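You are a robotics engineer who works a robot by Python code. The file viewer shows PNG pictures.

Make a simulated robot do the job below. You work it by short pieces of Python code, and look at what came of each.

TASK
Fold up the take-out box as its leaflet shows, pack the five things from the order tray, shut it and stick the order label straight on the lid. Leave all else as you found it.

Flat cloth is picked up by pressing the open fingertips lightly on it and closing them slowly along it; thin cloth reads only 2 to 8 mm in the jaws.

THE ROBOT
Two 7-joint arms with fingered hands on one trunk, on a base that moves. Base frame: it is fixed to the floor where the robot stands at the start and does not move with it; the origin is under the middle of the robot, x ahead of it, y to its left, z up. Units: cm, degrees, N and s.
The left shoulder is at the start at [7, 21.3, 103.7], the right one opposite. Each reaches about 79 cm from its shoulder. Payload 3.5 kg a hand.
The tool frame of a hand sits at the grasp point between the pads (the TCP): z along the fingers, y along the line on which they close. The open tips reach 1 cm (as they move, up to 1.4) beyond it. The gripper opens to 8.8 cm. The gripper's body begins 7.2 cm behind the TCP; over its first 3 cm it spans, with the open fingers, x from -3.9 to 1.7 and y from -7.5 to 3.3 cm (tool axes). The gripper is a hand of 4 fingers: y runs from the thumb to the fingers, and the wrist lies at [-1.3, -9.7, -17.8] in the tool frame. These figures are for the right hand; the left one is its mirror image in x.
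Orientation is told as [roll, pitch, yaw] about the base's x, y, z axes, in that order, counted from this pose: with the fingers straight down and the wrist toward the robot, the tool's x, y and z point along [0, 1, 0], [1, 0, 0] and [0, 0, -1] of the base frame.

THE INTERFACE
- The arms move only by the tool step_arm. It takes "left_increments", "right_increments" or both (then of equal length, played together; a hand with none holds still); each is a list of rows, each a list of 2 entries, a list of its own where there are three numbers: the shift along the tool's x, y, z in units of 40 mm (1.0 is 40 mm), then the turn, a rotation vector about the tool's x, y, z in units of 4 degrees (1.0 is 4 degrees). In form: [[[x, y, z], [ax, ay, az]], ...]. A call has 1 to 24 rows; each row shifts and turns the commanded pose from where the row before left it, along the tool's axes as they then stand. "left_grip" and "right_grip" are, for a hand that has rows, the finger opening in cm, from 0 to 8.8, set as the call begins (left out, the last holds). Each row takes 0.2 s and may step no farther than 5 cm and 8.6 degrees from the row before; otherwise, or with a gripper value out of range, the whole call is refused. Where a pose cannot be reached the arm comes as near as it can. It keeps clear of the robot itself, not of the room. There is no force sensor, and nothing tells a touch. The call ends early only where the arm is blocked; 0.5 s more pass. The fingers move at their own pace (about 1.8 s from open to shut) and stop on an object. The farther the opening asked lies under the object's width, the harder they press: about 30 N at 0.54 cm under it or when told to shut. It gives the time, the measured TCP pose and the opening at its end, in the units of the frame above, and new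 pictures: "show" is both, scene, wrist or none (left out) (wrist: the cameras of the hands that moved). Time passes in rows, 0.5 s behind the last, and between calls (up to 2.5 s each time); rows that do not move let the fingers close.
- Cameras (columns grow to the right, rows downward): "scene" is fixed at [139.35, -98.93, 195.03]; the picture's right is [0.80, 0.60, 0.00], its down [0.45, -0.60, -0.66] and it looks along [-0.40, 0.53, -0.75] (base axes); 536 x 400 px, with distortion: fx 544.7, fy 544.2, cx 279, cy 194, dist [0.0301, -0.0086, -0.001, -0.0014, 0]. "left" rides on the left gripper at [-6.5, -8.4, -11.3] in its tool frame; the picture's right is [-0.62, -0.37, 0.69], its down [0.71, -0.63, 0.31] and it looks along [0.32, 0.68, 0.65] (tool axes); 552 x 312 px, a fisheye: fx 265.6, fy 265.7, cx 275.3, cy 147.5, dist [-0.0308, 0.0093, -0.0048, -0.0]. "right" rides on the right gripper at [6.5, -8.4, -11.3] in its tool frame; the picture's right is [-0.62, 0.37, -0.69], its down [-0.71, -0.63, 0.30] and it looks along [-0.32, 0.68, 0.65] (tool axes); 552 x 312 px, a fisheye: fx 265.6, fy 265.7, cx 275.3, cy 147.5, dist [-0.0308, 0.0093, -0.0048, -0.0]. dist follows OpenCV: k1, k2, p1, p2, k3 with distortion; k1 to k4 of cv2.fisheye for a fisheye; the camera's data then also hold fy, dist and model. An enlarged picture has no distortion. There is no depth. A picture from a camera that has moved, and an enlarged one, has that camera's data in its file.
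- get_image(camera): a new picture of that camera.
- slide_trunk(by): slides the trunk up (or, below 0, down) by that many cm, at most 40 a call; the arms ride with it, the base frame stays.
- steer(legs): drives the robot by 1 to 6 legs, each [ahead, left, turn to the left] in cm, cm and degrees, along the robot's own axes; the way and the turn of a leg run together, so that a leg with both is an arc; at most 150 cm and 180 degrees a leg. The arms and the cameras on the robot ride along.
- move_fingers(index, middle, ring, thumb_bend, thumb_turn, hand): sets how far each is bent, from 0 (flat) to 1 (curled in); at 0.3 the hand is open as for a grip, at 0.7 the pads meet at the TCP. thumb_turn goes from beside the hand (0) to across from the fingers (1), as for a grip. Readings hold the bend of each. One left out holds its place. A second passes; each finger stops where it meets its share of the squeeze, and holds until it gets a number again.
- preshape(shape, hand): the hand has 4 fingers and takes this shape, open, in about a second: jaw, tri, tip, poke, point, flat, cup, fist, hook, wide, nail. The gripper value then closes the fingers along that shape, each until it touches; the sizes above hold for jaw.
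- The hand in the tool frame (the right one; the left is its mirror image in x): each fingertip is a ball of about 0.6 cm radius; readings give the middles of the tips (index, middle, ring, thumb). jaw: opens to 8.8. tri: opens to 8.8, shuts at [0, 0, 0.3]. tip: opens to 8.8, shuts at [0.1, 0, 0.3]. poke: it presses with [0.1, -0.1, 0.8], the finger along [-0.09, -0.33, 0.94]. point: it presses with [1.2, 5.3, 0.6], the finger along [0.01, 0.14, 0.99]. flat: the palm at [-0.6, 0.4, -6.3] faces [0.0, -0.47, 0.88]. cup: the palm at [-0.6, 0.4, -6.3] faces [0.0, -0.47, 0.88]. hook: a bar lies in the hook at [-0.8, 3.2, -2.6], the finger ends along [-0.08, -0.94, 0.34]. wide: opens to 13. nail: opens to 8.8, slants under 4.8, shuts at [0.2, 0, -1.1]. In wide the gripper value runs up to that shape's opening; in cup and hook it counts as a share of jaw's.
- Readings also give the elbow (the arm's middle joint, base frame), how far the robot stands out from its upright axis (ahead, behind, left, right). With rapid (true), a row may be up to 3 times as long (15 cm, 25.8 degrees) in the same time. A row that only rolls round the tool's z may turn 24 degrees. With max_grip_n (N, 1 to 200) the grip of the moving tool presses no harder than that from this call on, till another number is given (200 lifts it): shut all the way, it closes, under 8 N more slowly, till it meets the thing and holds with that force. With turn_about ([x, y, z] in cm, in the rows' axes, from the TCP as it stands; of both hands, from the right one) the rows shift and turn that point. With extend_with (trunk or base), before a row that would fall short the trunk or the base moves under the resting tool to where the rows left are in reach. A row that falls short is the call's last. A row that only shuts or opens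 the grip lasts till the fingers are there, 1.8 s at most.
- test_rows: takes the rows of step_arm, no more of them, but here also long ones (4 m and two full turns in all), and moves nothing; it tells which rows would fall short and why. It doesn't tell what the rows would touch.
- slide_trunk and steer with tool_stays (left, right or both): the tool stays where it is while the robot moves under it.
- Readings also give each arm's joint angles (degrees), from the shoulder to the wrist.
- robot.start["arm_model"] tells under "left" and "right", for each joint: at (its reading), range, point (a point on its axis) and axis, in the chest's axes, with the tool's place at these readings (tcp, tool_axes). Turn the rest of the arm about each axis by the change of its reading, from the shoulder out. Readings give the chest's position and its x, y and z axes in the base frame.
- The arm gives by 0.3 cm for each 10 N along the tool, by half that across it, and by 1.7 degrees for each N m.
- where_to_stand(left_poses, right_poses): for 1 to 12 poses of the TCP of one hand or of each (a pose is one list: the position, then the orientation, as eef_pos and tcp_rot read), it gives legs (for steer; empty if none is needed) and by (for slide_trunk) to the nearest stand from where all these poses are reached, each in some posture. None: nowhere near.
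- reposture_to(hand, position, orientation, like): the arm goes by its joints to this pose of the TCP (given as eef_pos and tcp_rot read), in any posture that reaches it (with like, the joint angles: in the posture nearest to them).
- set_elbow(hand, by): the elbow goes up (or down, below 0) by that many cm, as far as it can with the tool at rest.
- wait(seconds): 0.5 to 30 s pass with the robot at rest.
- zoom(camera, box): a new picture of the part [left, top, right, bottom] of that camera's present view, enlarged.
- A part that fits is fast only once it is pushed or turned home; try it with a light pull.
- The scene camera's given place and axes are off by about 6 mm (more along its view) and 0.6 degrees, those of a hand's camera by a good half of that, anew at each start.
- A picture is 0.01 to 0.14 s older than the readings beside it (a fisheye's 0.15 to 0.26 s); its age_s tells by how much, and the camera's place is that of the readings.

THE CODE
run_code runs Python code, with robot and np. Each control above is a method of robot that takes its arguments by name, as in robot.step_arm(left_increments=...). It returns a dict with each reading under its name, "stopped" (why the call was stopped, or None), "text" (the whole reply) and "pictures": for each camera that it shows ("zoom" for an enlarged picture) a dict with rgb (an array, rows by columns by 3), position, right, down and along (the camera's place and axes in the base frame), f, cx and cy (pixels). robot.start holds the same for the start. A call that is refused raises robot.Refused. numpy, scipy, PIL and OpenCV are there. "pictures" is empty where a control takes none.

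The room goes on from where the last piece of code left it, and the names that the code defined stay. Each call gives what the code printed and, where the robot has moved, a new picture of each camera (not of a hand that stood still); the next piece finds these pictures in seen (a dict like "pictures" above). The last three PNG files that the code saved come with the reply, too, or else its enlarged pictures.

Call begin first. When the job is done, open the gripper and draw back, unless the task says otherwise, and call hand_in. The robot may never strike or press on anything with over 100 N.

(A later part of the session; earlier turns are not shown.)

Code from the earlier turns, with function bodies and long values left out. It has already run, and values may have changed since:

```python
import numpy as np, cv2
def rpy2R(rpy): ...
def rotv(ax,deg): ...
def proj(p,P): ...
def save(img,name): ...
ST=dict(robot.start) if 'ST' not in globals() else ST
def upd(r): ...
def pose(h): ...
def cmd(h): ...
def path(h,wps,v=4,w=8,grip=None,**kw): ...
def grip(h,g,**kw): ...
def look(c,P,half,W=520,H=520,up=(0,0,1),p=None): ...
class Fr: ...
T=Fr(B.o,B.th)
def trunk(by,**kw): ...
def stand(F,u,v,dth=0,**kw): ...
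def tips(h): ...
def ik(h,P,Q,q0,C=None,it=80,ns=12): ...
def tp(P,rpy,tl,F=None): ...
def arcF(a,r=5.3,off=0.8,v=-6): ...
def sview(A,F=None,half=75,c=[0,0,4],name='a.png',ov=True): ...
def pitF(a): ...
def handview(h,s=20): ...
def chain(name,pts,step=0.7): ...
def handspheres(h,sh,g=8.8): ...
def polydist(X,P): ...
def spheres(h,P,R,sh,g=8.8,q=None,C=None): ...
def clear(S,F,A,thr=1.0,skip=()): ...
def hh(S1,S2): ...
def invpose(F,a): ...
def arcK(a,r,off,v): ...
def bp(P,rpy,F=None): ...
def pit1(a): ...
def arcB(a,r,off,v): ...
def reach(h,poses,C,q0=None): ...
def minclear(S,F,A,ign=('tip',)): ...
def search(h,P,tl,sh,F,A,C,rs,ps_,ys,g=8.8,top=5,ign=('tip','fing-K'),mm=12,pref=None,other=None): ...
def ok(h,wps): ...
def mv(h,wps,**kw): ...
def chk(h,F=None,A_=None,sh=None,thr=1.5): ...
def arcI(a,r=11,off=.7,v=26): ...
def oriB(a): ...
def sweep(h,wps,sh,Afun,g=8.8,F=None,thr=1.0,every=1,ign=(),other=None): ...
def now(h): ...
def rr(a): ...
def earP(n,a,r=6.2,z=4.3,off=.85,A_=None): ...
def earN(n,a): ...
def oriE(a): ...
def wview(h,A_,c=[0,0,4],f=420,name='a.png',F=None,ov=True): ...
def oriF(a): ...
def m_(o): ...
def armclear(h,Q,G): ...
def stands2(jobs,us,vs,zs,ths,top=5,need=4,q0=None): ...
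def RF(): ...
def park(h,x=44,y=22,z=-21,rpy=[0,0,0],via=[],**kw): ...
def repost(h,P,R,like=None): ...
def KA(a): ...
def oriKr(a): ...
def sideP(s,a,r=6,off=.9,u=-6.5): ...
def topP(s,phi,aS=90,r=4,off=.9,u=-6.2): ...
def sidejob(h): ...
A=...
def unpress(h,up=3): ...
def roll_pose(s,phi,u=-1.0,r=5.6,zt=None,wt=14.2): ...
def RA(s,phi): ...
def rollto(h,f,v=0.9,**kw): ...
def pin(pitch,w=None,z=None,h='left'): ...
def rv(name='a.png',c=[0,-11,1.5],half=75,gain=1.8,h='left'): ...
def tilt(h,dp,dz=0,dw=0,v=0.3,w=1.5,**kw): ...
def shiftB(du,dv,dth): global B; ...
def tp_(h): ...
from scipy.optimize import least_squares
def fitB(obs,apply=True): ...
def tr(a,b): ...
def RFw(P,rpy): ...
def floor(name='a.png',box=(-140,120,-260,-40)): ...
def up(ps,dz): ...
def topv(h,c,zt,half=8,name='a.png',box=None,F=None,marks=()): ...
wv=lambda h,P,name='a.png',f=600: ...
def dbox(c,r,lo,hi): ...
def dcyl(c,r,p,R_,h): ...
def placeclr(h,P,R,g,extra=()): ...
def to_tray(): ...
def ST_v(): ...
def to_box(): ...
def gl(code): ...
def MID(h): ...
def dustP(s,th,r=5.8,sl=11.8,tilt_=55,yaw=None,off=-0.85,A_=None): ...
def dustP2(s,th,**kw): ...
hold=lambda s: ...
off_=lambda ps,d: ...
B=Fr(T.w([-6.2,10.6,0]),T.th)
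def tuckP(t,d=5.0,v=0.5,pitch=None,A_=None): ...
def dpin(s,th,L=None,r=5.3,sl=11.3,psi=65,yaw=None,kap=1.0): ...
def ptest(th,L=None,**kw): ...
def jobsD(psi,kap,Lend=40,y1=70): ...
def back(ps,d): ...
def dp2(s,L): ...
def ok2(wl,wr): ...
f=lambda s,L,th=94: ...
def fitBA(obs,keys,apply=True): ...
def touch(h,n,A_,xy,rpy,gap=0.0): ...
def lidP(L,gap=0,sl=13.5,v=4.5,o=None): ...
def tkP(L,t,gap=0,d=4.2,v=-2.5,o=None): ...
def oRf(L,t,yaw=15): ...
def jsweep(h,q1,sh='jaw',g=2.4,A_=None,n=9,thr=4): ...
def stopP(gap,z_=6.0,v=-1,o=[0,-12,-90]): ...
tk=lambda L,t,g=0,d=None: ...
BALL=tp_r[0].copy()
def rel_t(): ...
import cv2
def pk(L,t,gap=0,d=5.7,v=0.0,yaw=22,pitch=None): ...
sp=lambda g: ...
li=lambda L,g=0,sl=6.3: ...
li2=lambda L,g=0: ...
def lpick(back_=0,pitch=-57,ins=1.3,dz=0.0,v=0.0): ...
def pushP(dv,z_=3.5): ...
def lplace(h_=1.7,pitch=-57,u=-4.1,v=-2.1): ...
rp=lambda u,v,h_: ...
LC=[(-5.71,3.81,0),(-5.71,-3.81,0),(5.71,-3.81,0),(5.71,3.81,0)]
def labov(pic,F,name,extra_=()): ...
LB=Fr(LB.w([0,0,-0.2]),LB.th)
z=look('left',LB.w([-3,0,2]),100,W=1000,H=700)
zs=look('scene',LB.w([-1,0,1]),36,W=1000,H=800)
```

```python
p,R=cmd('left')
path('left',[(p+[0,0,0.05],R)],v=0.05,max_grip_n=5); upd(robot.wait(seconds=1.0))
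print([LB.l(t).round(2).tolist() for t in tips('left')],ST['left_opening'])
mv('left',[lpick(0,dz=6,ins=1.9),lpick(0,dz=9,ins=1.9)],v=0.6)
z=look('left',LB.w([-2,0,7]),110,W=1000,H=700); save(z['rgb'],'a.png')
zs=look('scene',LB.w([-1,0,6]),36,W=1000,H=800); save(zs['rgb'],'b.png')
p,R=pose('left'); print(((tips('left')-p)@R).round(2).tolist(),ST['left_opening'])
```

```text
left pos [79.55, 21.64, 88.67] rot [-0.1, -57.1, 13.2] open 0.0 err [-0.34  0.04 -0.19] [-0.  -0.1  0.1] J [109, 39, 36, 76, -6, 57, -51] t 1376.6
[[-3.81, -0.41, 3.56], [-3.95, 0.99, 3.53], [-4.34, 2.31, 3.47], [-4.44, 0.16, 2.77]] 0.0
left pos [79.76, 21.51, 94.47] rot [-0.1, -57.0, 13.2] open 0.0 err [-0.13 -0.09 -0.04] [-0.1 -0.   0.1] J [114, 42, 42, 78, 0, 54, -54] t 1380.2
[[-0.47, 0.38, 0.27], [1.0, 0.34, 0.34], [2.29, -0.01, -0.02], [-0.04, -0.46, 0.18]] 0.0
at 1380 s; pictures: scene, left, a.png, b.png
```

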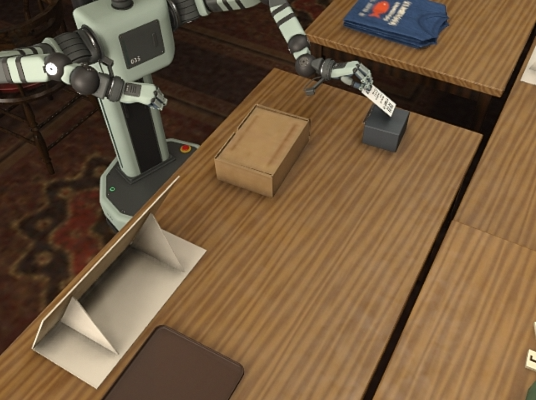

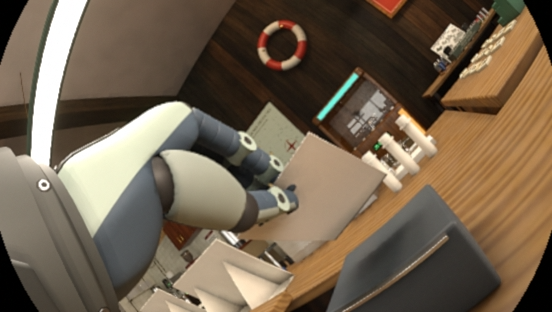

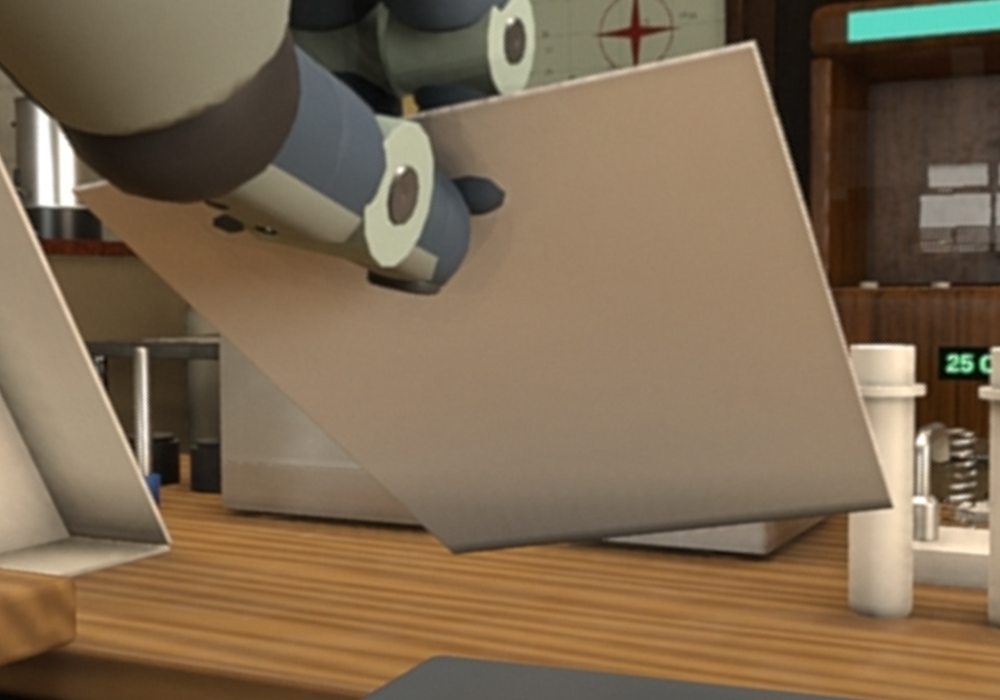

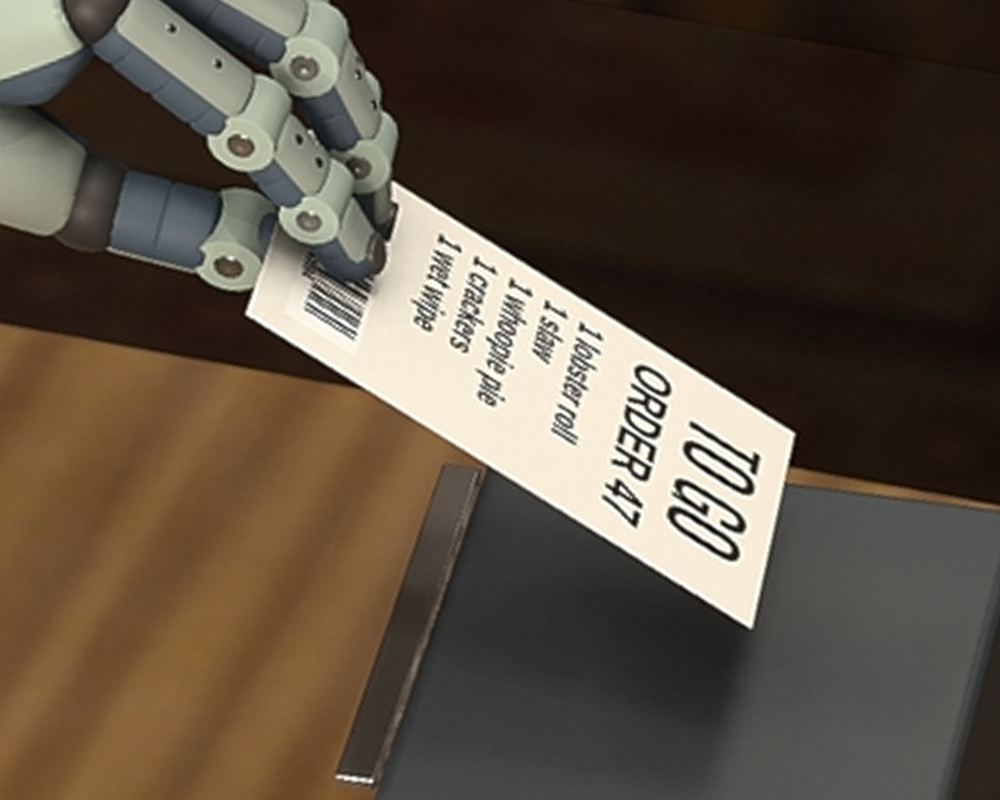

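```python
from scipy.spatial.transform import Rotation as Ro
def fitlab(obs,x0):
    def f(x):
        Rm=Ro.from_rotvec(x[3:]).as_matrix()@x0[1]; o=[]
        for pic,px,i,wt in obs:
            Q=x0[0]+x[:3]+Rm@np.array(LC[i]); o.append(wt*(proj(pic,Q)[0]-np.array(px))*np.linalg.norm(Q-pic['position'])/pic['f'])
        return np.concatenate(o)
    r=least_squares(f,np.zeros(6)); print('res',r.fun.round(2)); return x0[0]+r.x[:3],Ro.from_rotvec(r.x[3:]).as_matrix()@x0[1]
x0=(LB.w([-0.5,0,6]),LB.R@rotv([0,1,0],33))
oc=[(z,(75,189),0,1),(z,(755,41),1,1),(z,(891,506),2,1),(z,(455,553),3,1)]
os_=[(zs,(246,313),1,1),(zs,(751,628),2,1),(zs,(795,434),3,1)]
for o in (oc,oc+os_):
    Pl,Rl=fitlab(o,x0); print(LB.l(Pl).round(2),Ro.from_matrix(LB.R.T@Rl).as_euler('xyz',degrees=True).round(1),[LB.l(Pl+Rl@np.array(c)).round(2).tolist() for c in LC])
    if o is oc: p,R=pose('left'); GH=(R.T@(Pl-p),R.T@Rl)
print(GH[0].round(2),GH[1].round(3))
mv('left',[lpick(5,dz=18,ins=1.9)],v=1.5)
print(T.l(cmd('left')[0]))
```

```text
res [ 0.01 -0.   -0.01  0.01  0.02 -0.01 -0.02  0.  ]
[-0.31 -0.17  6.57] [-10.9  31.1  -1.5] [[-5.48, 3.71, 8.9], [-4.92, -3.79, 10.14], [4.85, -4.04, 4.24], [4.3, 3.46, 3.0]]
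res [-0.09 -0.06 -0.04 -0.04 -0.03 -0.1  -0.09 -0.11  0.01  0.1   0.03  0.12 -0.01  0.18]
[-0.43 -0.15  6.64] [-10.7  30.6  -1.2] [[-5.62, 3.71, 8.94], [-5.06, -3.79, 10.16], [4.77, -4.01, 4.34], [4.21, 3.49, 3.12]]
[-0.06 -0.02  4.66] [[-0.02  0.98  0.17]
 [ 0.03 -0.17  0.98]
 [ 1.    0.03 -0.03]]
left pos [74.64, 20.59, 103.48] rot [-0.1, -57.1, 13.1] open 0.0 err [-0.38  0.11 -0.03] [-0.  -0.1  0. ] J [127, 50, 51, 93, 19, 58, -54] t 1382.1
[12.23 27.74 25.18]
at 1382 s; pictures: scene, left
```

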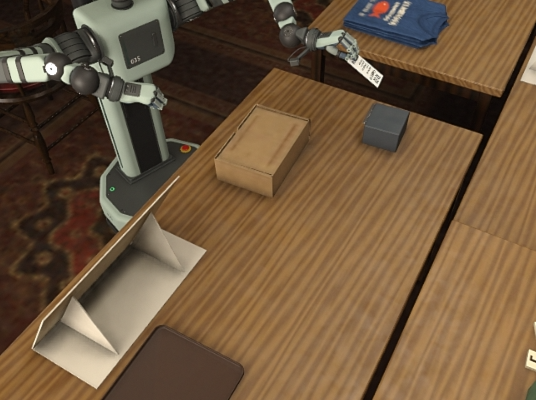

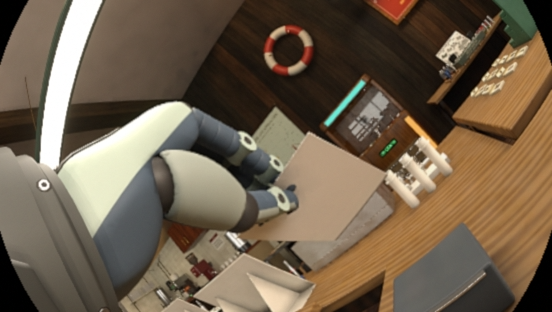

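```python
ZL=8.25
def labpose(phi,h_=0,du=0,dv=0,yaw=0):
    Rl=B.R@rotv([0,0,1],yaw)@rotv([0,1,0],phi)
    far=B.w([0.15+5.71+du,-2.1+dv,ZL+h_]); return far-Rl@[5.71,0,0],Rl
def handfor(lp,G=None):
    G=G or GH; R=lp[1]@G[1].T; return (lp[0]-R@G[0],R)
for phi in (12,15,18,22,26):
    ps=handfor(labpose(phi)); print(phi,B.l(ps[0]).round(1),Ro.from_matrix(B.R.T@ps[1]@rpy2R([0,0,0]).T).as_euler('xyz',degrees=True).round(0),clear(spheres('left',*ps,'jaw',0),B,A,1.6))
oPr=[20,-10,45]
rp=lambda u,v,h_: tp([u,v,ZL+0.6+h_],oPr,BALL)
Jq={'left':[handfor(labpose(22,12)),handfor(labpose(22,3)),handfor(labpose(20)),off_(handfor(labpose(20)),[-7,0,1])],'right':[rp(4.5,-2,7),rp(4.5,-2,0)]}
stands2(Jq,[-72,-68,-64,-60],[-22,-16,-10,-4],[93,96,100,104],[10,18,25,32,40],top=8)
print(hh(spheres('left',*handfor(labpose(20)),'jaw',0),spheres('right',*rp(4.5,-2,0),'poke',0)))
```

```text
12 [-4.2 -2.2 10.6] [ 37. -73. -36.] {'thumb-F': -0.2, 'thumb-L': -0.0, 'ttip-L': 0.9, 'thumb-T': 0.1}
15 [-4.1 -2.2 11.1] [ 31. -70. -31.] {'thumb-F': 0.6, 'thumb-L': 0.7, 'ttip-L': 1.5, 'thumb-T': 0.8}
18 [-4.  -2.2 11.6] [ 27. -68. -27.] {'thumb-F': 1.3, 'thumb-L': 1.5, 'thumb-T': 1.6}
22 [-3.7 -2.2 12.3] [ 23. -64. -24.] {}
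26 [-3.4 -2.2 12.9] [ 20. -60. -21.] {}
[-68.0, -22.0, 93.0, 32.0] margin 27 clr 8.7 | l 30 [119, 11, 67, 88, -6, 43, -72]->[106, 14, 53, 107, -52, 56, -111] | r 27 [125, 22, 41, 47, 17, -44, -35]->[120, 26, 44, 56, 16, -34, -38]
[-64.0, -22.0, 93.0, 40.0] margin 25 clr 4.8 | l 25 [118, 7, 71, 91, -7, 44, -74]->[102, 11, 59, 109, -53, 53, -117] | r 31 [139, 40, 42, 74, 29, -30, -39]->[131, 45, 47, 80, 28, -20, -43]
[-68.0, -22.0, 96.0, 32.0] margin 25 clr 8.8 | l 25 [117, 10, 63, 89, -12, 46, -75]->[99, 13, 53, 104, -59, 53, -119] | r 30 [124, 24, 42, 52, 16, -40, -36]->[118, 28, 44, 58, 14, -31, -39]
[-64.0, -22.0, 96.0, 40.0] margin 24 clr 5.0 | l 24 [116, 6, 68, 92, -13, 46, -78]->[94, 11, 60, 107, -58, 49, -126] | r 33 [137, 41, 42, 77, 27, -26, -39]->[128, 46, 46, 82, 25, -17, -43]
[-68.0, -10.0, 93.0, 18.0] margin 23 clr 11.8 | l 23 [125, 10, 70, 99, 21, 62, -52]->[126, 4, 47, 118, -11, 87, -61] | r 24 [122, 17, 43, 42, 11, -53, -37]->[118, 21, 45, 52, 9, -43, -41]
[-64.0, -22.0, 100.0, 40.0] margin 23 clr 5.5 | l 23 [112, 4, 62, 93, -23, 48, -83]->[84, 11, 62, 104, -61, 43, -134] | r 36 [134, 43, 40, 81, 22, -22, -39]->[124, 47, 45, 84, 21, -14, -44]
[-64.0, -22.0, 104.0, 40.0] margin 21 clr 6.1 | l 21 [108, 2, 57, 92, -32, 49, -88]->[75, 11, 64, 100, -62, 36, -138] | r 39 [131, 44, 37, 83, 17, -18, -39]->[120, 47, 42, 84, 15, -11, -44]
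[-64.0, -22.0, 93.0, 32.0] margin 21 clr 6.1 | l 21 [121, 17, 68, 100, -6, 49, -73]->[101, 19, 57, 116, -63, 55, -129] | r 37 [131, 28, 47, 64, 25, -34, -37]->[124, 32, 50, 71, 23, -25, -40]
(4.5, 'fing', 'cam')
at 1382 s; pictures: none, as the robot has not moved
```

```python
stands2(Jq,[-68,-66],[-17,-14],[96],[22,26],top=8)
R1=rotv([0,0,1],-42)@handfor(labpose(22))[1]
wl=[(T.w([-5,11,27]),R1)]
print(ok('left',wl)); sweep('left',wl,'jaw',A,g=0,thr=6,other=now('right'))
x,y,hd=ST['robot x, y, heading']; F0=Fr(np.array([x,y,0]),hd); g=T.w([-67,-15,0])
for th in (-20,2,24):
    F1=Fr(np.array([g[0],g[1],0]),T.th+th)
    print(th,[T.l(F1.w(F0.l(P))).round(0).tolist() for P in (wl[0][0],cmd('right')[0],np.array(ST['right_elbow']))])
```

```text
[-66.0, -14.0, 96.0, 22.0] margin 14 clr 9.7 | l 14 [126, 13, 62, 104, 5, 63, -59]->[134, -9, 29, 120, -26, 90, -52] | r 34 [125, 23, 46, 58, 16, -40, -39]->[118, 27, 48, 64, 15, -32, -43]
[-68.0, -14.0, 96.0, 22.0] margin 13 clr 10.8 | l 13 [123, 11, 62, 99, 2, 60, -62]->[131, -10, 27, 115, -38, 87, -62] | r 28 [121, 20, 44, 49, 12, -45, -38]->[116, 23, 46, 56, 11, -37, -41]
[-68.0, -14.0, 96.0, 26.0] margin 12 clr 10.4 | l 12 [121, 7, 65, 95, 0, 58, -65]->[127, -11, 29, 110, -48, 84, -73] | r 33 [126, 27, 42, 56, 14, -42, -39]->[119, 30, 44, 62, 13, -34, -43]
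[-66.0, -14.0, 96.0, 26.0] margin 10 clr 9.1 | l 10 [123, 8, 64, 100, 2, 61, -63]->[133, -13, 29, 116, -38, 88, -61] | r 38 [128, 30, 44, 65, 18, -37, -40]->[121, 33, 47, 70, 16, -29, -44]
[-68.0, -17.0, 96.0, 22.0] margin 7 clr 10.6 | l 7 [123, 15, 59, 100, -4, 58, -67]->[131, -16, 12, 113, -67, 87, -75] | r 24 [119, 15, 44, 43, 12, -47, -36]->[114, 18, 46, 50, 10, -38, -39]
[-68.0, -17.0, 96.0, 26.0] margin 6 clr 10.1 | l 6 [121, 11, 62, 96, -5, 55, -69]->[122, -10, 21, 107, -78, 80, -99] | r 30 [123, 22, 43, 51, 14, -43, -37]->[117, 26, 45, 58, 13, -34, -41]
[-66.0, -17.0, 96.0, 22.0] margin 5 clr 9.4 | l 5 [125, 17, 59, 105, -3, 60, -66]->[138, -18, 14, 120, -48, 90, -55] | r 31 [122, 18, 48, 53, 16, -41, -38]->[116, 22, 49, 59, 15, -32, -42]
[-66.0, -17.0, 96.0, 26.0] margin 2 clr 8.8 | l 2 [123, 13, 62, 101, -5, 58, -68]->[134, -21, 13, 115, -67, 88, -72] | r 35 [126, 25, 46, 60, 18, -38, -38]->[119, 29, 48, 66, 16, -29, -42]
True
0 [119, 61, 59, 120, -21, 35, -98] 0.0 {}
-20 [[-5.0, -21.0, 27.0], [-26.0, -45.0, 24.0], [-66.0, -65.0, 33.0]]
2 [[-8.0, 3.0, 27.0], [-17.0, -28.0, 24.0], [-47.0, -61.0, 33.0]]
24 [[-19.0, 24.0, 27.0], [-16.0, -8.0, 24.0], [-32.0, -50.0, 33.0]]
at 1382 s; pictures: scene
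```

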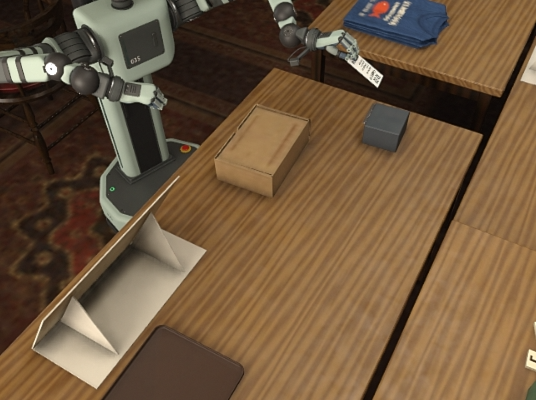

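```python
R1=rotv([0,0,1],-48)@handfor(labpose(22))[1]
wl=[(T.w([-7,7,27]),R1)]
p,R=cmd('right'); wr=[(p+T.R@[-4,-2,6],R)]
mv('right',wr,v=3)
mv('left',wl,v=2,w=4)
stand(T,-68,-22,31)
trunk(96-ST['chest position'][2])
print(T.l(cmd('left')[0]).round(1),T.l(cmd('right')[0]).round(1),T.l(ST['left_elbow']).round(),T.l(ST['right_elbow']).round(),ST['left_joint angles'])
```

```text
right pos [40.15, -28.71, 108.18] rot [25.0, -20.1, 22.0] open 0.0 err [-0.14  0.04 -0.21] [-0.  -0.1 -0.1] J [153, 66, 60, 108, 39, -36, -46] t 1383.2
left pos [58.76, -3.06, 105.25] rot [23.0, -64.2, -59.0] open 0.0 err [-0.42 -0.12 -0.08] [-0.  0. -0.] J [135, 47, 35, 120, -35, 36, -89] t 1387.0
[] None [3.47, -40.98, 40.1] [-67.85 -22.1 ]
[] None [3.89, -40.72, 96.09]
[-23.   17.7  23. ] [-19.2 -14.   25.7] [-69.  26.  31.] [-30. -55.  30.] [134.2, 48.0, 36.1, 119.5, -34.1, 35.1, -89.9]
at 1393 s; pictures: scene, right, left
```

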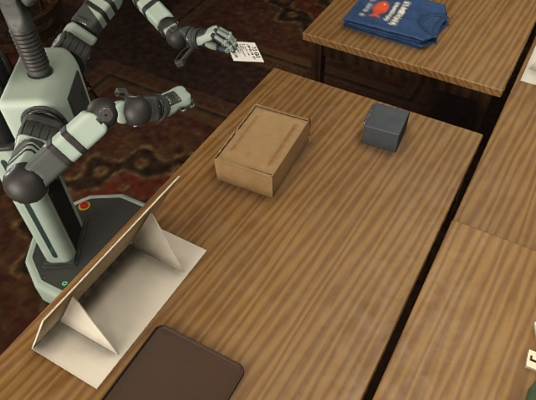

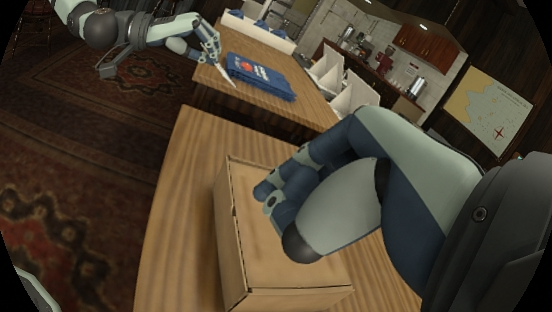

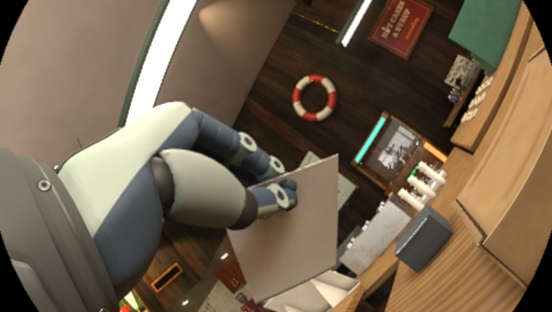

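```python
def lview(name,half=125):
    p,R=pose('left'); z=look('left',p+R@[0.5,0,2.5],half,W=1000,H=800); save(z['rgb'],name); return z
z=lview('a.png')
p,R=pose('left'); print(((tips('left')-p)@R).round(2).tolist(),ST['left_opening'])
upd(robot.wait(seconds=2))
z2=lview('b.png')
p,R=pose('left'); print(((tips('left')-p)@R).round(2).tolist(),ST['left_opening'])
zs=look('scene',p+R@[0,0,4],36,W=1000,H=800); save(zs['rgb'],'c.png')
```

```text
[[-0.52, 0.29, 0.14], [0.97, 0.24, 0.26], [2.33, -0.1, 0.06], [0.01, -0.36, 0.24]] 0.0
[[-0.52, 0.29, 0.14], [0.97, 0.24, 0.26], [2.33, -0.1, 0.06], [0.01, -0.36, 0.24]] 0.0
at 1395 s; pictures: scene, a.png, b.png, c.png
```

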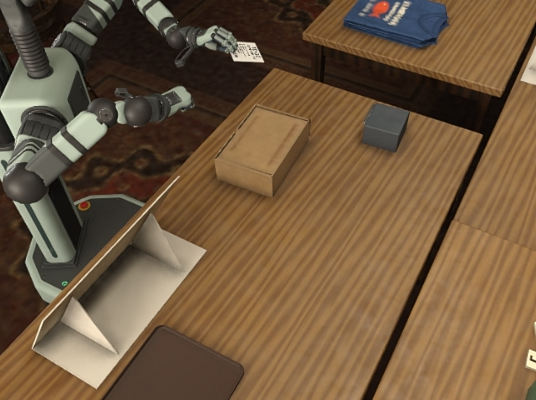

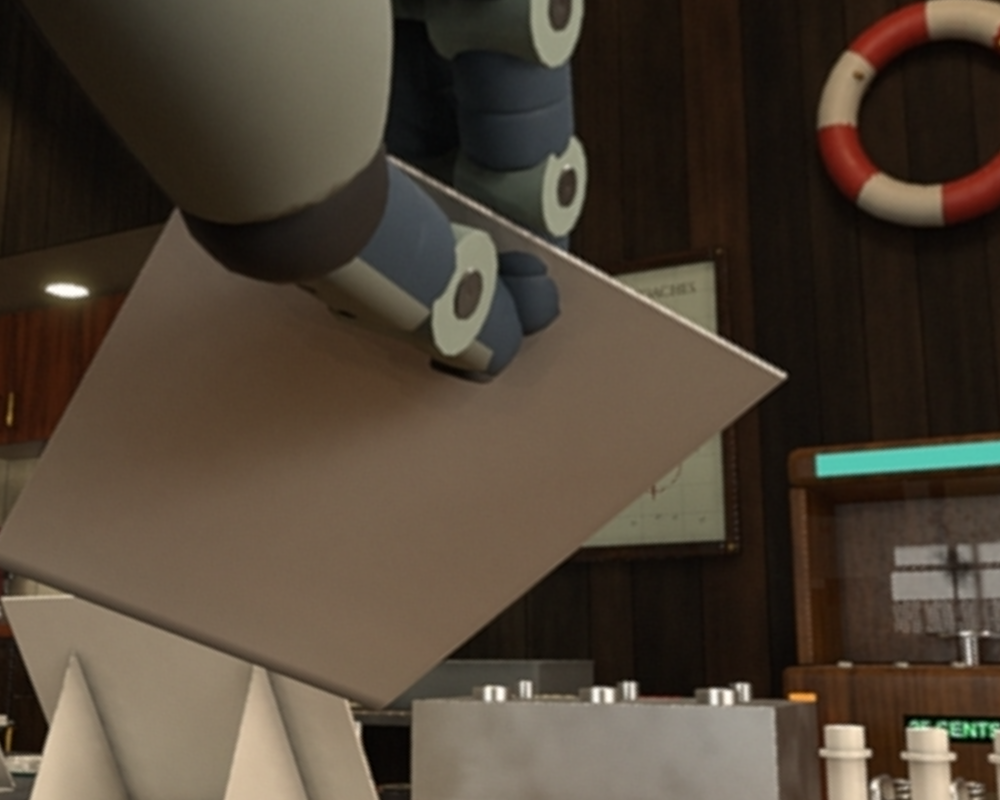

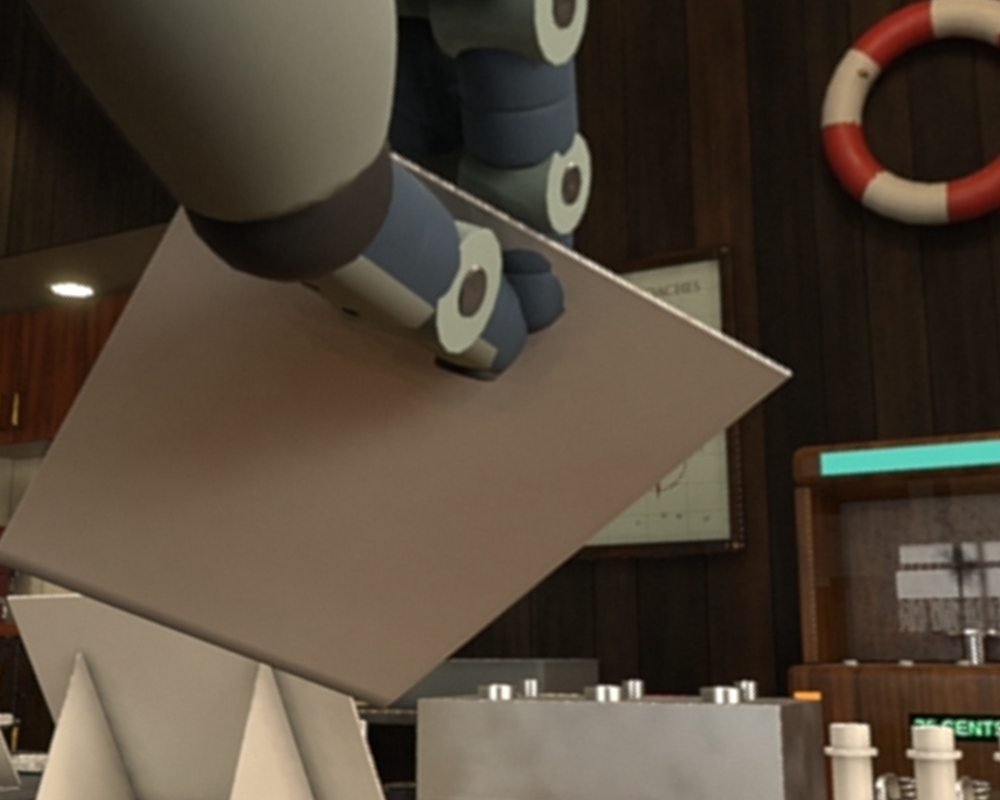

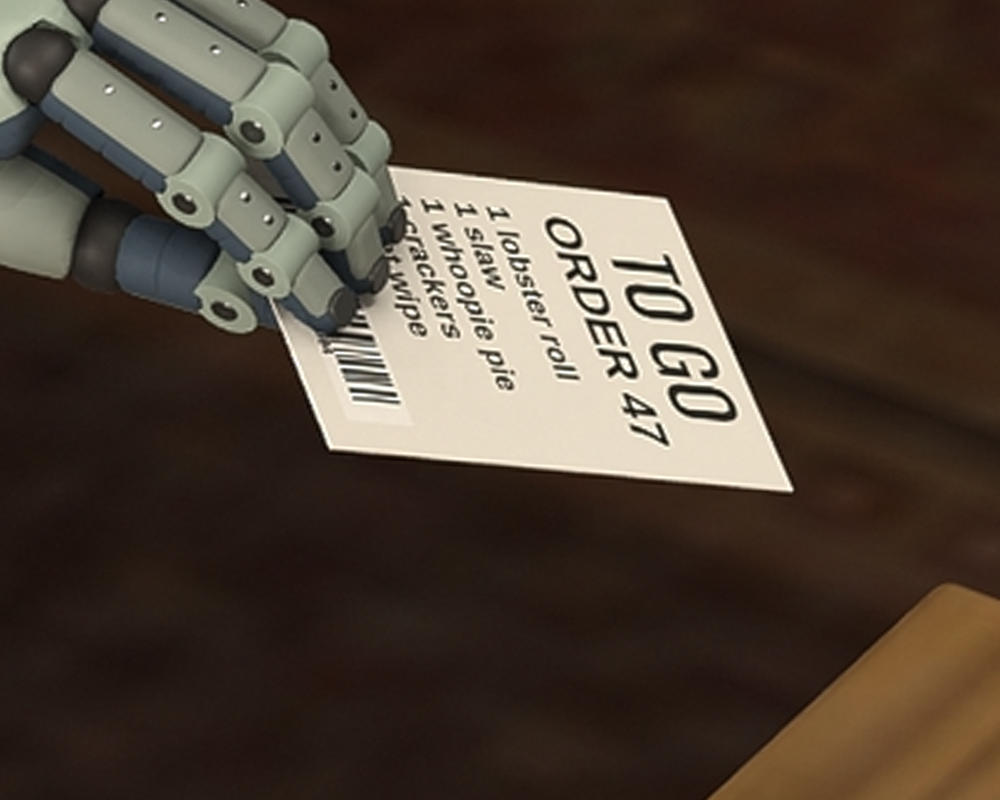

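```python
p,R=pose('left')
x0=(p+R@[3,0,3.5],R@rotv([0,1,0],40)@GH[1])
oc=[(z2,(792,373),1,1),(z2,(388,704),2,1),(z2,(-3,548),3,0.7)]
os_=[(zs,(330,449),1,1),(zs,(793,491),2,1),(zs,(666,197),3,1)]
Pl,Rl=fitlab(oc+os_,x0)
G2=(R.T@(Pl-p),R.T@Rl); print(G2[0].round(2),G2[1].round(2))
print('tips in label frame',((tips('left')-Pl)@Rl).round(2).tolist())
print('rel rot',Ro.from_matrix(GH[1].T@G2[1]).as_euler('xyz',degrees=True).round(1))
print('world',T.l(Pl).round(1),Ro.from_matrix(B.R.T@Rl).as_euler('xyz',degrees=True).round(1))
def labov2(pic,lp,name):
    im=pic['rgb'].copy(); uv=[proj(pic,lp[0]+lp[1]@np.array(c))[0] for c in LC]
    for i in range(4): cv2.line(im,tuple(int(round(x)) for x in uv[i]),tuple(int(round(x)) for x in uv[(i+1)%4]),(0,255,0),1)
    save(im,name)
labov2(z2,(Pl,Rl),'a.png')
for phi in (15,20,25,30):
    ps=handfor(labpose(phi),G2); print(phi,B.l(ps[0]).round(1),'z',(B.R.T@ps[1][:,2]).round(2),'wrist',B.l(ps[0]+ps[1]@[1.3,-9.7,-17.8]).round(1),clear(spheres('left',*ps,'jaw',0),B,A,1.6))
```

```text
res [ 0.05  0.   -0.03 -0.01 -0.02  0.02 -0.01 -0.02 -0.    0.01  0.03 -0.  ]
[ 2.84 -1.3   2.95] [[ 0.7   0.67  0.25]
 [-0.28 -0.06  0.96]
 [ 0.66 -0.74  0.15]]
tips in label frame [[-4.64, -0.3, 0.29], [-3.51, 0.62, 0.62], [-2.6, 1.71, 0.61], [-4.02, 0.02, -0.19]]
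rel rot [ 4.5 10.  49.8]
world [-21.1  21.1  21. ] [22.6 23.5 58.8]
15 [-3.8 -1.9 11. ] z [ 0.68 -0.74 -0.03] wrist [-14.6  12.6   1.9] {'palm-F': -1.5, 'wrist-F': -0.2, 'thumb-F': -0.4, 'flange-F': -1.1, 'palm-L': -1.6, 'thumb-L': -0.6, 'ttip-L': 1.1, 'flange-L': 0.3, 'palm-T': -2.0, 'wrist-T': 0.2, 'thumb-T': -0.3, 'flange-T': -1.1, 'wrist-Fl': 1.2, 'flange-Fl': 1.4, 'wrist-Sl': 1.3, 'wrist-Il': 1.3, 'flange-Il': 1.1, 'wrist-table': -1.3, 'cam-table': 0.5}
20 [-3.5 -1.9 11.8] z [ 0.67 -0.74 -0.09] wrist [-15.1  12.6   3.7] {'palm-F': -1.1, 'wrist-F': 0.0, 'thumb-F': 0.8, 'flange-F': -1.2, 'palm-L': -1.1, 'wrist-L': 1.1, 'thumb-L': 0.5, 'flange-L': -0.4, 'palm-T': -1.0, 'wrist-T': 0.5, 'thumb-T': 1.0, 'flange-T': -0.9, 'wrist-Fl': 1.4, 'flange-Fl': 1.5, 'wrist-Sl': 1.6, 'wrist-Il': 1.4, 'flange-Il': 1.2, 'wrist-table': 0.5}
25 [-3.2 -1.9 12.6] z [ 0.66 -0.74 -0.15] wrist [-15.4  12.6   5.6] {'palm-F': 0.1, 'wrist-F': 0.1, 'flange-F': -1.1, 'palm-L': 0.2, 'wrist-L': 0.8, 'thumb-L': 1.5, 'flange-L': -0.6, 'palm-T': 0.3, 'wrist-T': 0.7, 'flange-T': -0.8, 'wrist-Fl': 1.5, 'flange-Fl': 1.5, 'flange-Dl': 1.6, 'wrist-Gl': 1.6, 'flange-Gl': 1.3, 'wrist-Il': 1.5, 'flange-Il': 1.2}
30 [-2.7 -1.9 13.4] z [ 0.65 -0.74 -0.2 ] wrist [-15.6  12.6   7.4] {'palm-F': 1.3, 'wrist-F': 0.3, 'flange-F': -0.8, 'palm-L': 1.4, 'wrist-L': 1.0, 'flange-L': -0.1, 'palm-T': 1.5, 'wrist-T': 0.9, 'flange-T': -0.1, 'wrist-Gl': 1.6, 'flange-Gl': 1.4, 'wrist-Il': 1.5, 'flange-Il': 1.4}
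at 1395 s; pictures: a.png
```

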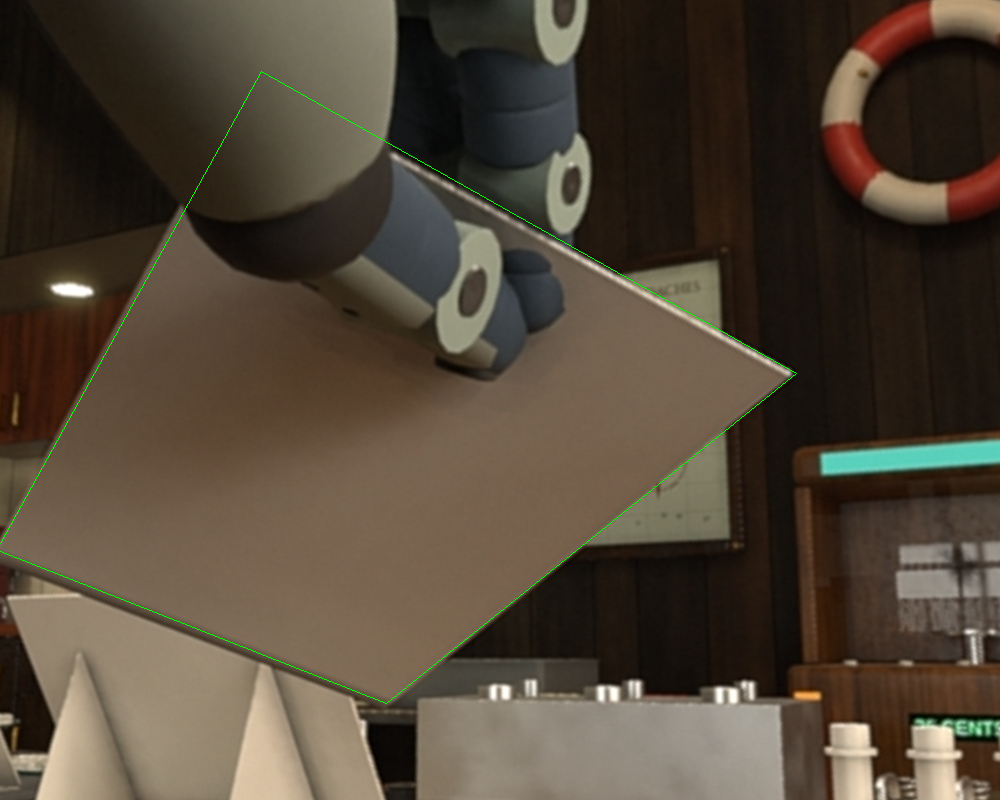

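```python
PIN=np.array([-4.2,0,0])   # pinch point in label frame
def hand_mis(phi,psi,al,G=None,**kw):
    """label really at pitch phi on its far edge; hand turned by psi more, tipping toward heading al"""
    G=G or G2; lp=labpose(phi,**kw); piv=lp[0]+lp[1]@PIN
    ax=B.R@[-np.sin(np.radians(al)),np.cos(np.radians(al)),0]; Q=rotv(ax,psi)
    P,R=handfor(lp,G); return (piv+Q@(P-piv),Q@R)
q0=np.array(ST['left_joint angles'])
for phi in (12,16,20,25):
    for al in (0,-20,-35,-48):
        for psi in range(0,50,3):
            ps=hand_mis(phi,psi,al); c=clear(spheres('left',*ps,'jaw',0),B,A,3); c={k:v for k,v in c.items() if not k.startswith(('ttip','tip'))}
            if min(c.values(),default=3)>=0.7: break
        q,e=ik('left',*ps,q0,ns=12)
        print(phi,al,'psi',psi,min(c,key=c.get),'pinch h %.1f'%(9.9*np.sin(np.radians(phi))),q.round().astype(int).tolist(),round(e,1))
```

```text
12 0 psi 42 palm-F pinch h 2.1 [93, 14, 60, 64, -36, -11, -49] 0.0
12 -20 psi 33 flange-F pinch h 2.1 [91, 12, 61, 57, -39, -20, -60] 0.0
12 -35 psi 30 flange-F pinch h 2.1 [90, 11, 62, 53, -41, -25, -66] 0.0
12 -48 psi 30 flange-F pinch h 2.1 [90, 10, 62, 51, -41, -29, -71] 0.0
16 0 psi 33 palm-F pinch h 2.7 [90, 13, 61, 62, -39, -12, -52] 0.0
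16 -20 psi 27 flange-F pinch h 2.7 [90, 12, 62, 57, -41, -19, -60] 0.0
16 -35 psi 27 flange-F pinch h 2.7 [91, 11, 61, 55, -40, -23, -65] 0.0
16 -48 psi 24 flange-F pinch h 2.7 [88, 10, 63, 51, -43, -27, -70] 0.0
20 0 psi 27 flange-F pinch h 3.4 [90, 12, 62, 60, -41, -13, -53] 0.0
20 -20 psi 21 flange-F pinch h 3.4 [89, 11, 63, 56, -43, -19, -61] 0.0
20 -35 psi 21 flange-F pinch h 3.4 [89, 11, 63, 55, -42, -22, -64] 0.0
20 -48 psi 21 flange-F pinch h 3.4 [89, 10, 63, 53, -42, -24, -67] 0.0
25 0 psi 18 flange-F pinch h 4.2 [88, 11, 64, 57, -43, -15, -55] 0.0
25 -20 psi 15 flange-F pinch h 4.2 [88, 11, 64, 55, -43, -18, -60] 0.0
25 -35 psi 15 flange-F pinch h 4.2 [89, 10, 64, 54, -43, -20, -62] 0.0
25 -48 psi 15 flange-F pinch h 4.2 [88, 10, 64, 53, -43, -22, -65] 0.0
at 1395 s; pictures: none, as the robot has not moved
```

```python
tgt=hand_mis(18,27,-12)
wl=[off_(up(tgt,12),[-6,8,0]),up(tgt,9)]
print(ok('left',wl+[tgt])); sweep('left',wl+[tgt],'jaw',A,g=0,thr=2.5,other=now('right'))
mv('left',wl,v=1.5,w=3)
z=lview('a.png',140); p,R=pose('left'); labov2(z,(p+R@G2[0],R@G2[1]),'a.png')
zs=look('scene',B.w([0,-2,13]),50,W=1000,H=800); labov2(zs,(p+R@G2[0],R@G2[1]),'b.png')
print(((tips('left')-p)@R).round(2).tolist(),T.l(ST['left_elbow']).round())
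```

```text
True
0 [106, 31, 65, 76, -32, -21, -52] 0.0 {}
1 [99, 15, 69, 64, -29, -17, -55] 0.0 {}
2 [88, 14, 69, 60, -34, -19, -63] 0.0 {'palm-F': 1.6, 'wrist-F': 2.2, 'thumb-F': 2.4, 'flange-F': 1.1, 'palm-L': 1.9, 'thumb-L': 1.8, 'ttip-L': 2.0, 'flange-L': 1.6, 'palm-T': 1.9, 'thumb-T': 2.3, 'flange-T': 1.6}
left pos [59.47, -10.21, 98.84] rot [-30.0, -60.4, -5.7] open 0.0 err [-0.05 -0.17  0.04] [-0.1  0.   0.1] J [105, 12, 54, 63, -41, -11, -45] t 1400.8
[[-0.55, 0.16, 0.33], [0.97, 0.24, 0.26], [2.33, -0.1, 0.06], [0.01, -0.36, 0.24]] [-50.  18.  24.]
at 1401 s; pictures: scene, left, a.png, b.png
```

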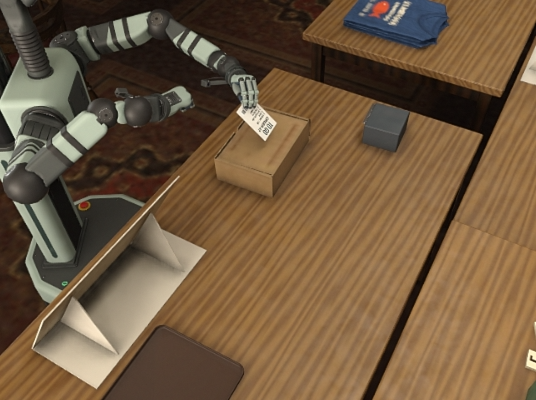

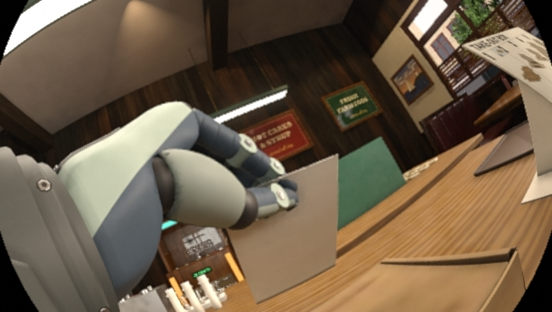

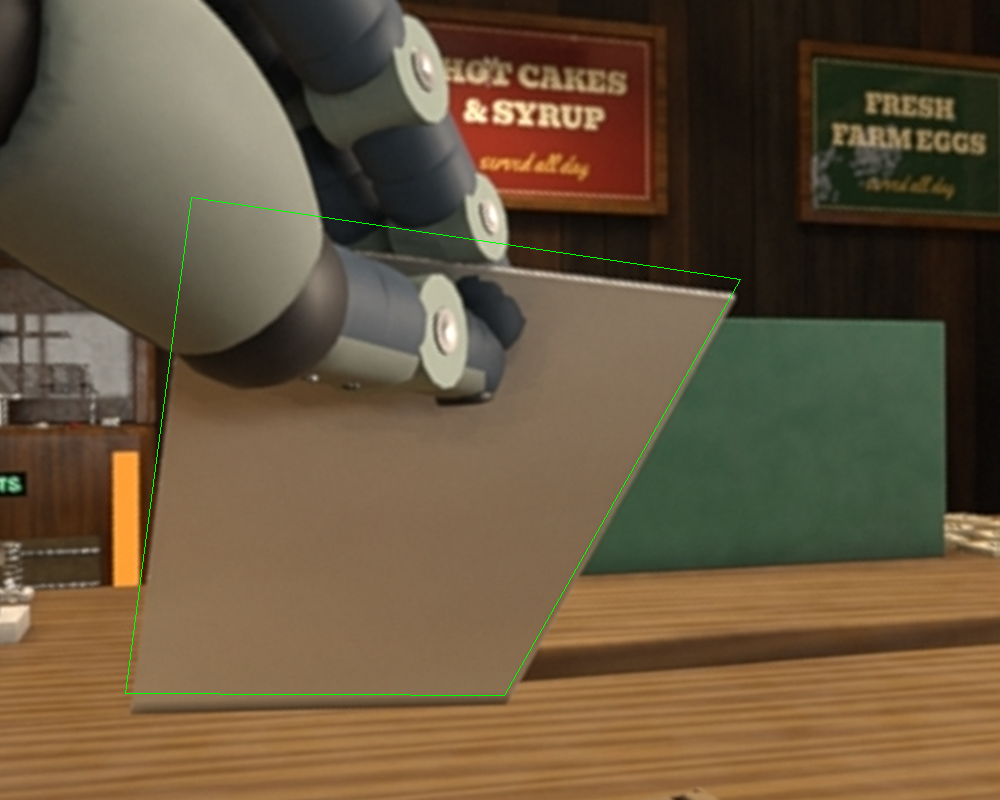

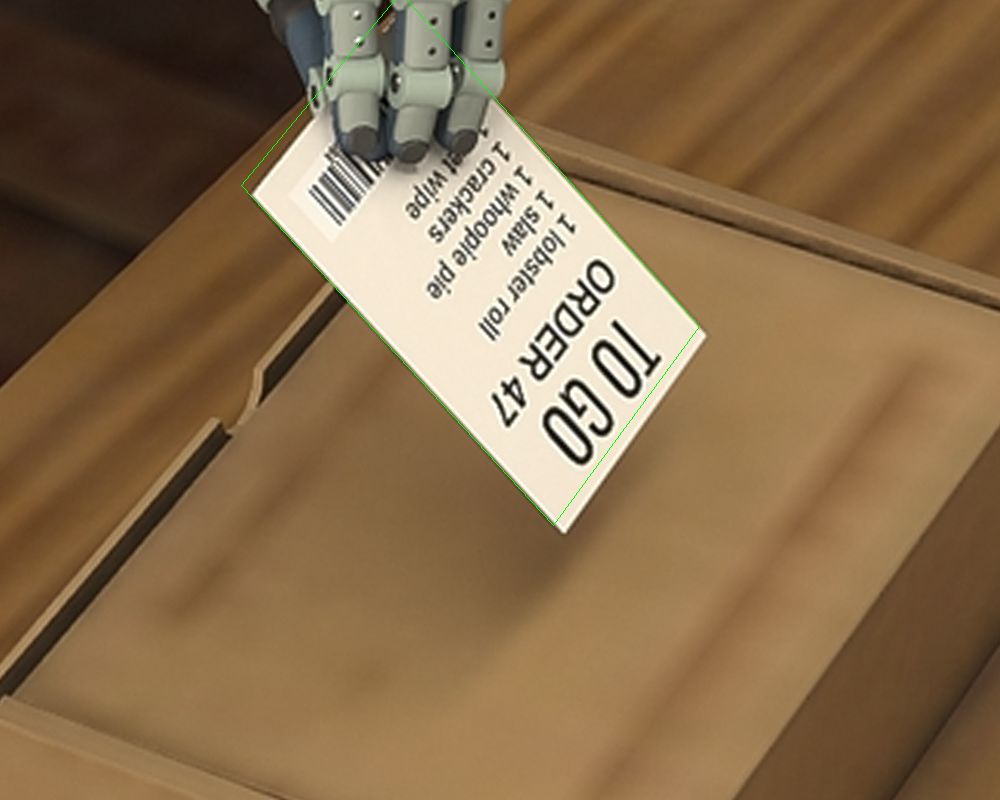

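```python
p,R=pose('left')
oc=[(z,(736,295),1,1),(z,(507,703),2,1),(z,(132,713),3,1)]
os_=[(zs,(252,195),1,1),(zs,(563,533),2,1),(zs,(707,335),3,1)]
Pl,Rl=fitlab(oc+os_,(p+R@G2[0],R@G2[1]))
G3=(R.T@(Pl-p),R.T@Rl); print('d',(G2[1].T@(G3[0]-G2[0])).round(2),Ro.from_matrix(G2[1].T@G3[1]).as_euler('xyz',degrees=True).round(1))
tl=((tips('left')-Pl)@Rl); print(tl.round(2).tolist()); PIN=np.r_[tl[[0,3],:2].mean(0),0]
def hm(phi,free=47,h_=0): return hand_mis(phi,free-phi,0,G3,h_=h_)
print(clear(spheres('left',*hm(20),'jaw',0),B,A,1.6))
for o in ([0,-30,60],[10,-25,50],[10,-25,70]):
    rp=lambda u,v,h_: tp([u,v,ZL+0.6+h_],o,BALL)
    S=spheres('right',*rp(4.8,-2.1,0.4),'poke',0); q,e=ik('right',*rp(4.8,-2.1,0.4),np.array(ST['right_joint angles']),ns=12)
    print(o,q.round().astype(int).tolist(),round(e,1),clear(spheres('right',*rp(4.8,-2.1,0.4),'poke',0,q),B,A,2.5),hh(spheres('left',*hm(20),'jaw',0),S),hh(spheres('left',*hm(47),'jaw',0),spheres('right',*rp(6,-7,5),'poke',0)))
```

```text
res [-0.05 -0.01 -0.09 -0.04 -0.08 -0.09 -0.04  0.02 -0.06  0.09 -0.09  0.11]
d [ 0.33 -0.07 -0.04] [-1.4  0.  -0.2]
[[-4.83, -0.4, 0.21], [-3.84, 0.66, 0.68], [-2.94, 1.75, 0.68], [-4.35, 0.09, -0.15]]
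{'flange-F': 1.2}
[0, -30, 60] [115, 40, 55, 78, 9, -6, -68] 0.0 {'thumb-L': 1.6, 'fing-L': 1.7, 'tip-L': 0.5} (5.0, 'fing', 'fing') (6.8, 'tip', 'fing')
[10, -25, 50] [116, 38, 56, 75, 14, -9, -58] 0.0 {'thumb-L': 1.8, 'fing-L': 1.7, 'tip-L': 0.4} (5.2, 'tip', 'thumb') (7.1, 'tip', 'fing')
[10, -25, 70] [110, 33, 55, 55, 5, -39, -66] 0.0 {'thumb-L': 1.8, 'fing-L': 1.7, 'tip-L': 0.4} (5.8, 'fing', 'fing') (7.1, 'tip', 'fing')
at 1401 s; pictures: none, as the robot has not moved
```

```python
oPr=[0,-30,60]
rp=lambda u,v,h_: tp([u,v,ZL+0.6+h_],oPr,BALL)
wr=[bp([0,-14,22],[10,-25,55]),rp(7.5,-6.5,4.5)]
print(ok('right',wr+[rp(4.8,-2.1,0)])); sweep('right',wr,'poke',A,g=0,thr=4,other=now('left'))
mv('right',wr,v=4,w=8)
mv('left',[hm(47,h_=0.7)],v=1.0,w=3)
def lidmarks(pic,lp=None,name='b.png'):
    im=pic['rgb'].copy()
    for col,(Pq,Rq) in (((0,255,0),labpose(0)),)+((((255,0,0),lp),) if lp is not None else ()):
        uv=[proj(pic,Pq+Rq@np.array(c))[0] for c in LC]
        for i in range(4): cv2.line(im,tuple(int(round(x)) for x in uv[i]),tuple(int(round(x)) for x in uv[(i+1)%4]),col,1)
    for seg in (((9.13,-13.4,8.3),(9.13,13.4,8.3)),((-9.13,-13.1,8.2),(-9.13,13.1,8.2)),((-9,-13.43,8.4),(9,-13.43,8.4)),((-9,13.43,8.4),(9,13.43,8.4))):
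        pts=[proj(pic,B.w(np.array(seg[0])*(1-t)+np.array(seg[1])*t))[0] for t in np.linspace(0,1,9)]
        for a_,b_ in zip(pts[:-1],pts[1:]):
            if np.all(np.abs(np.r_[a_,b_])<5000): cv2.line(im,tuple(int(round(x)) for x in a_),tuple(int(round(x)) for x in b_),(0,255,255),1)
    save(im,name)
p,R=pose('left'); lp=(p+R@G3[0],R@G3[1])
z=look('left',B.w([2,-2,11]),130,W=1000,H=800); lidmarks(z,lp,'a.png')
zs=look('scene',B.w([0,-1,10]),60,W=1000,H=800); lidmarks(zs,lp,'b.png')
zr=look('right',B.w([1,-2,11]),130,W=1000,H=800); lidmarks(zr,lp,'c.png')
```

```text
True
0 [132, 57, 68, 86, 39, -22, -68] 0.0 {}
1 [115, 44, 64, 72, 18, -15, -75] 0.0 {'fore-leaf': 3.2}
right pos [71.71, -11.83, 92.04] rot [0.5, -30.1, 72.6] open 0.0 err [0.23 0.47 0.09] [0.2 0.4 0.4] J [121, 42, 52, 72, 9, -17, -68] t 1403.7
left pos [61.89, -9.4, 94.81] rot [-39.3, -59.1, 2.7] open 0.0 err [-0.03  0.04 -0.13] [ 0.1 -0.1 -0. ] J [96, 7, 57, 51, -42, -14, -41] t 1405.7
at 1406 s; pictures: scene, right, left, a.png, b.png, c.png
```

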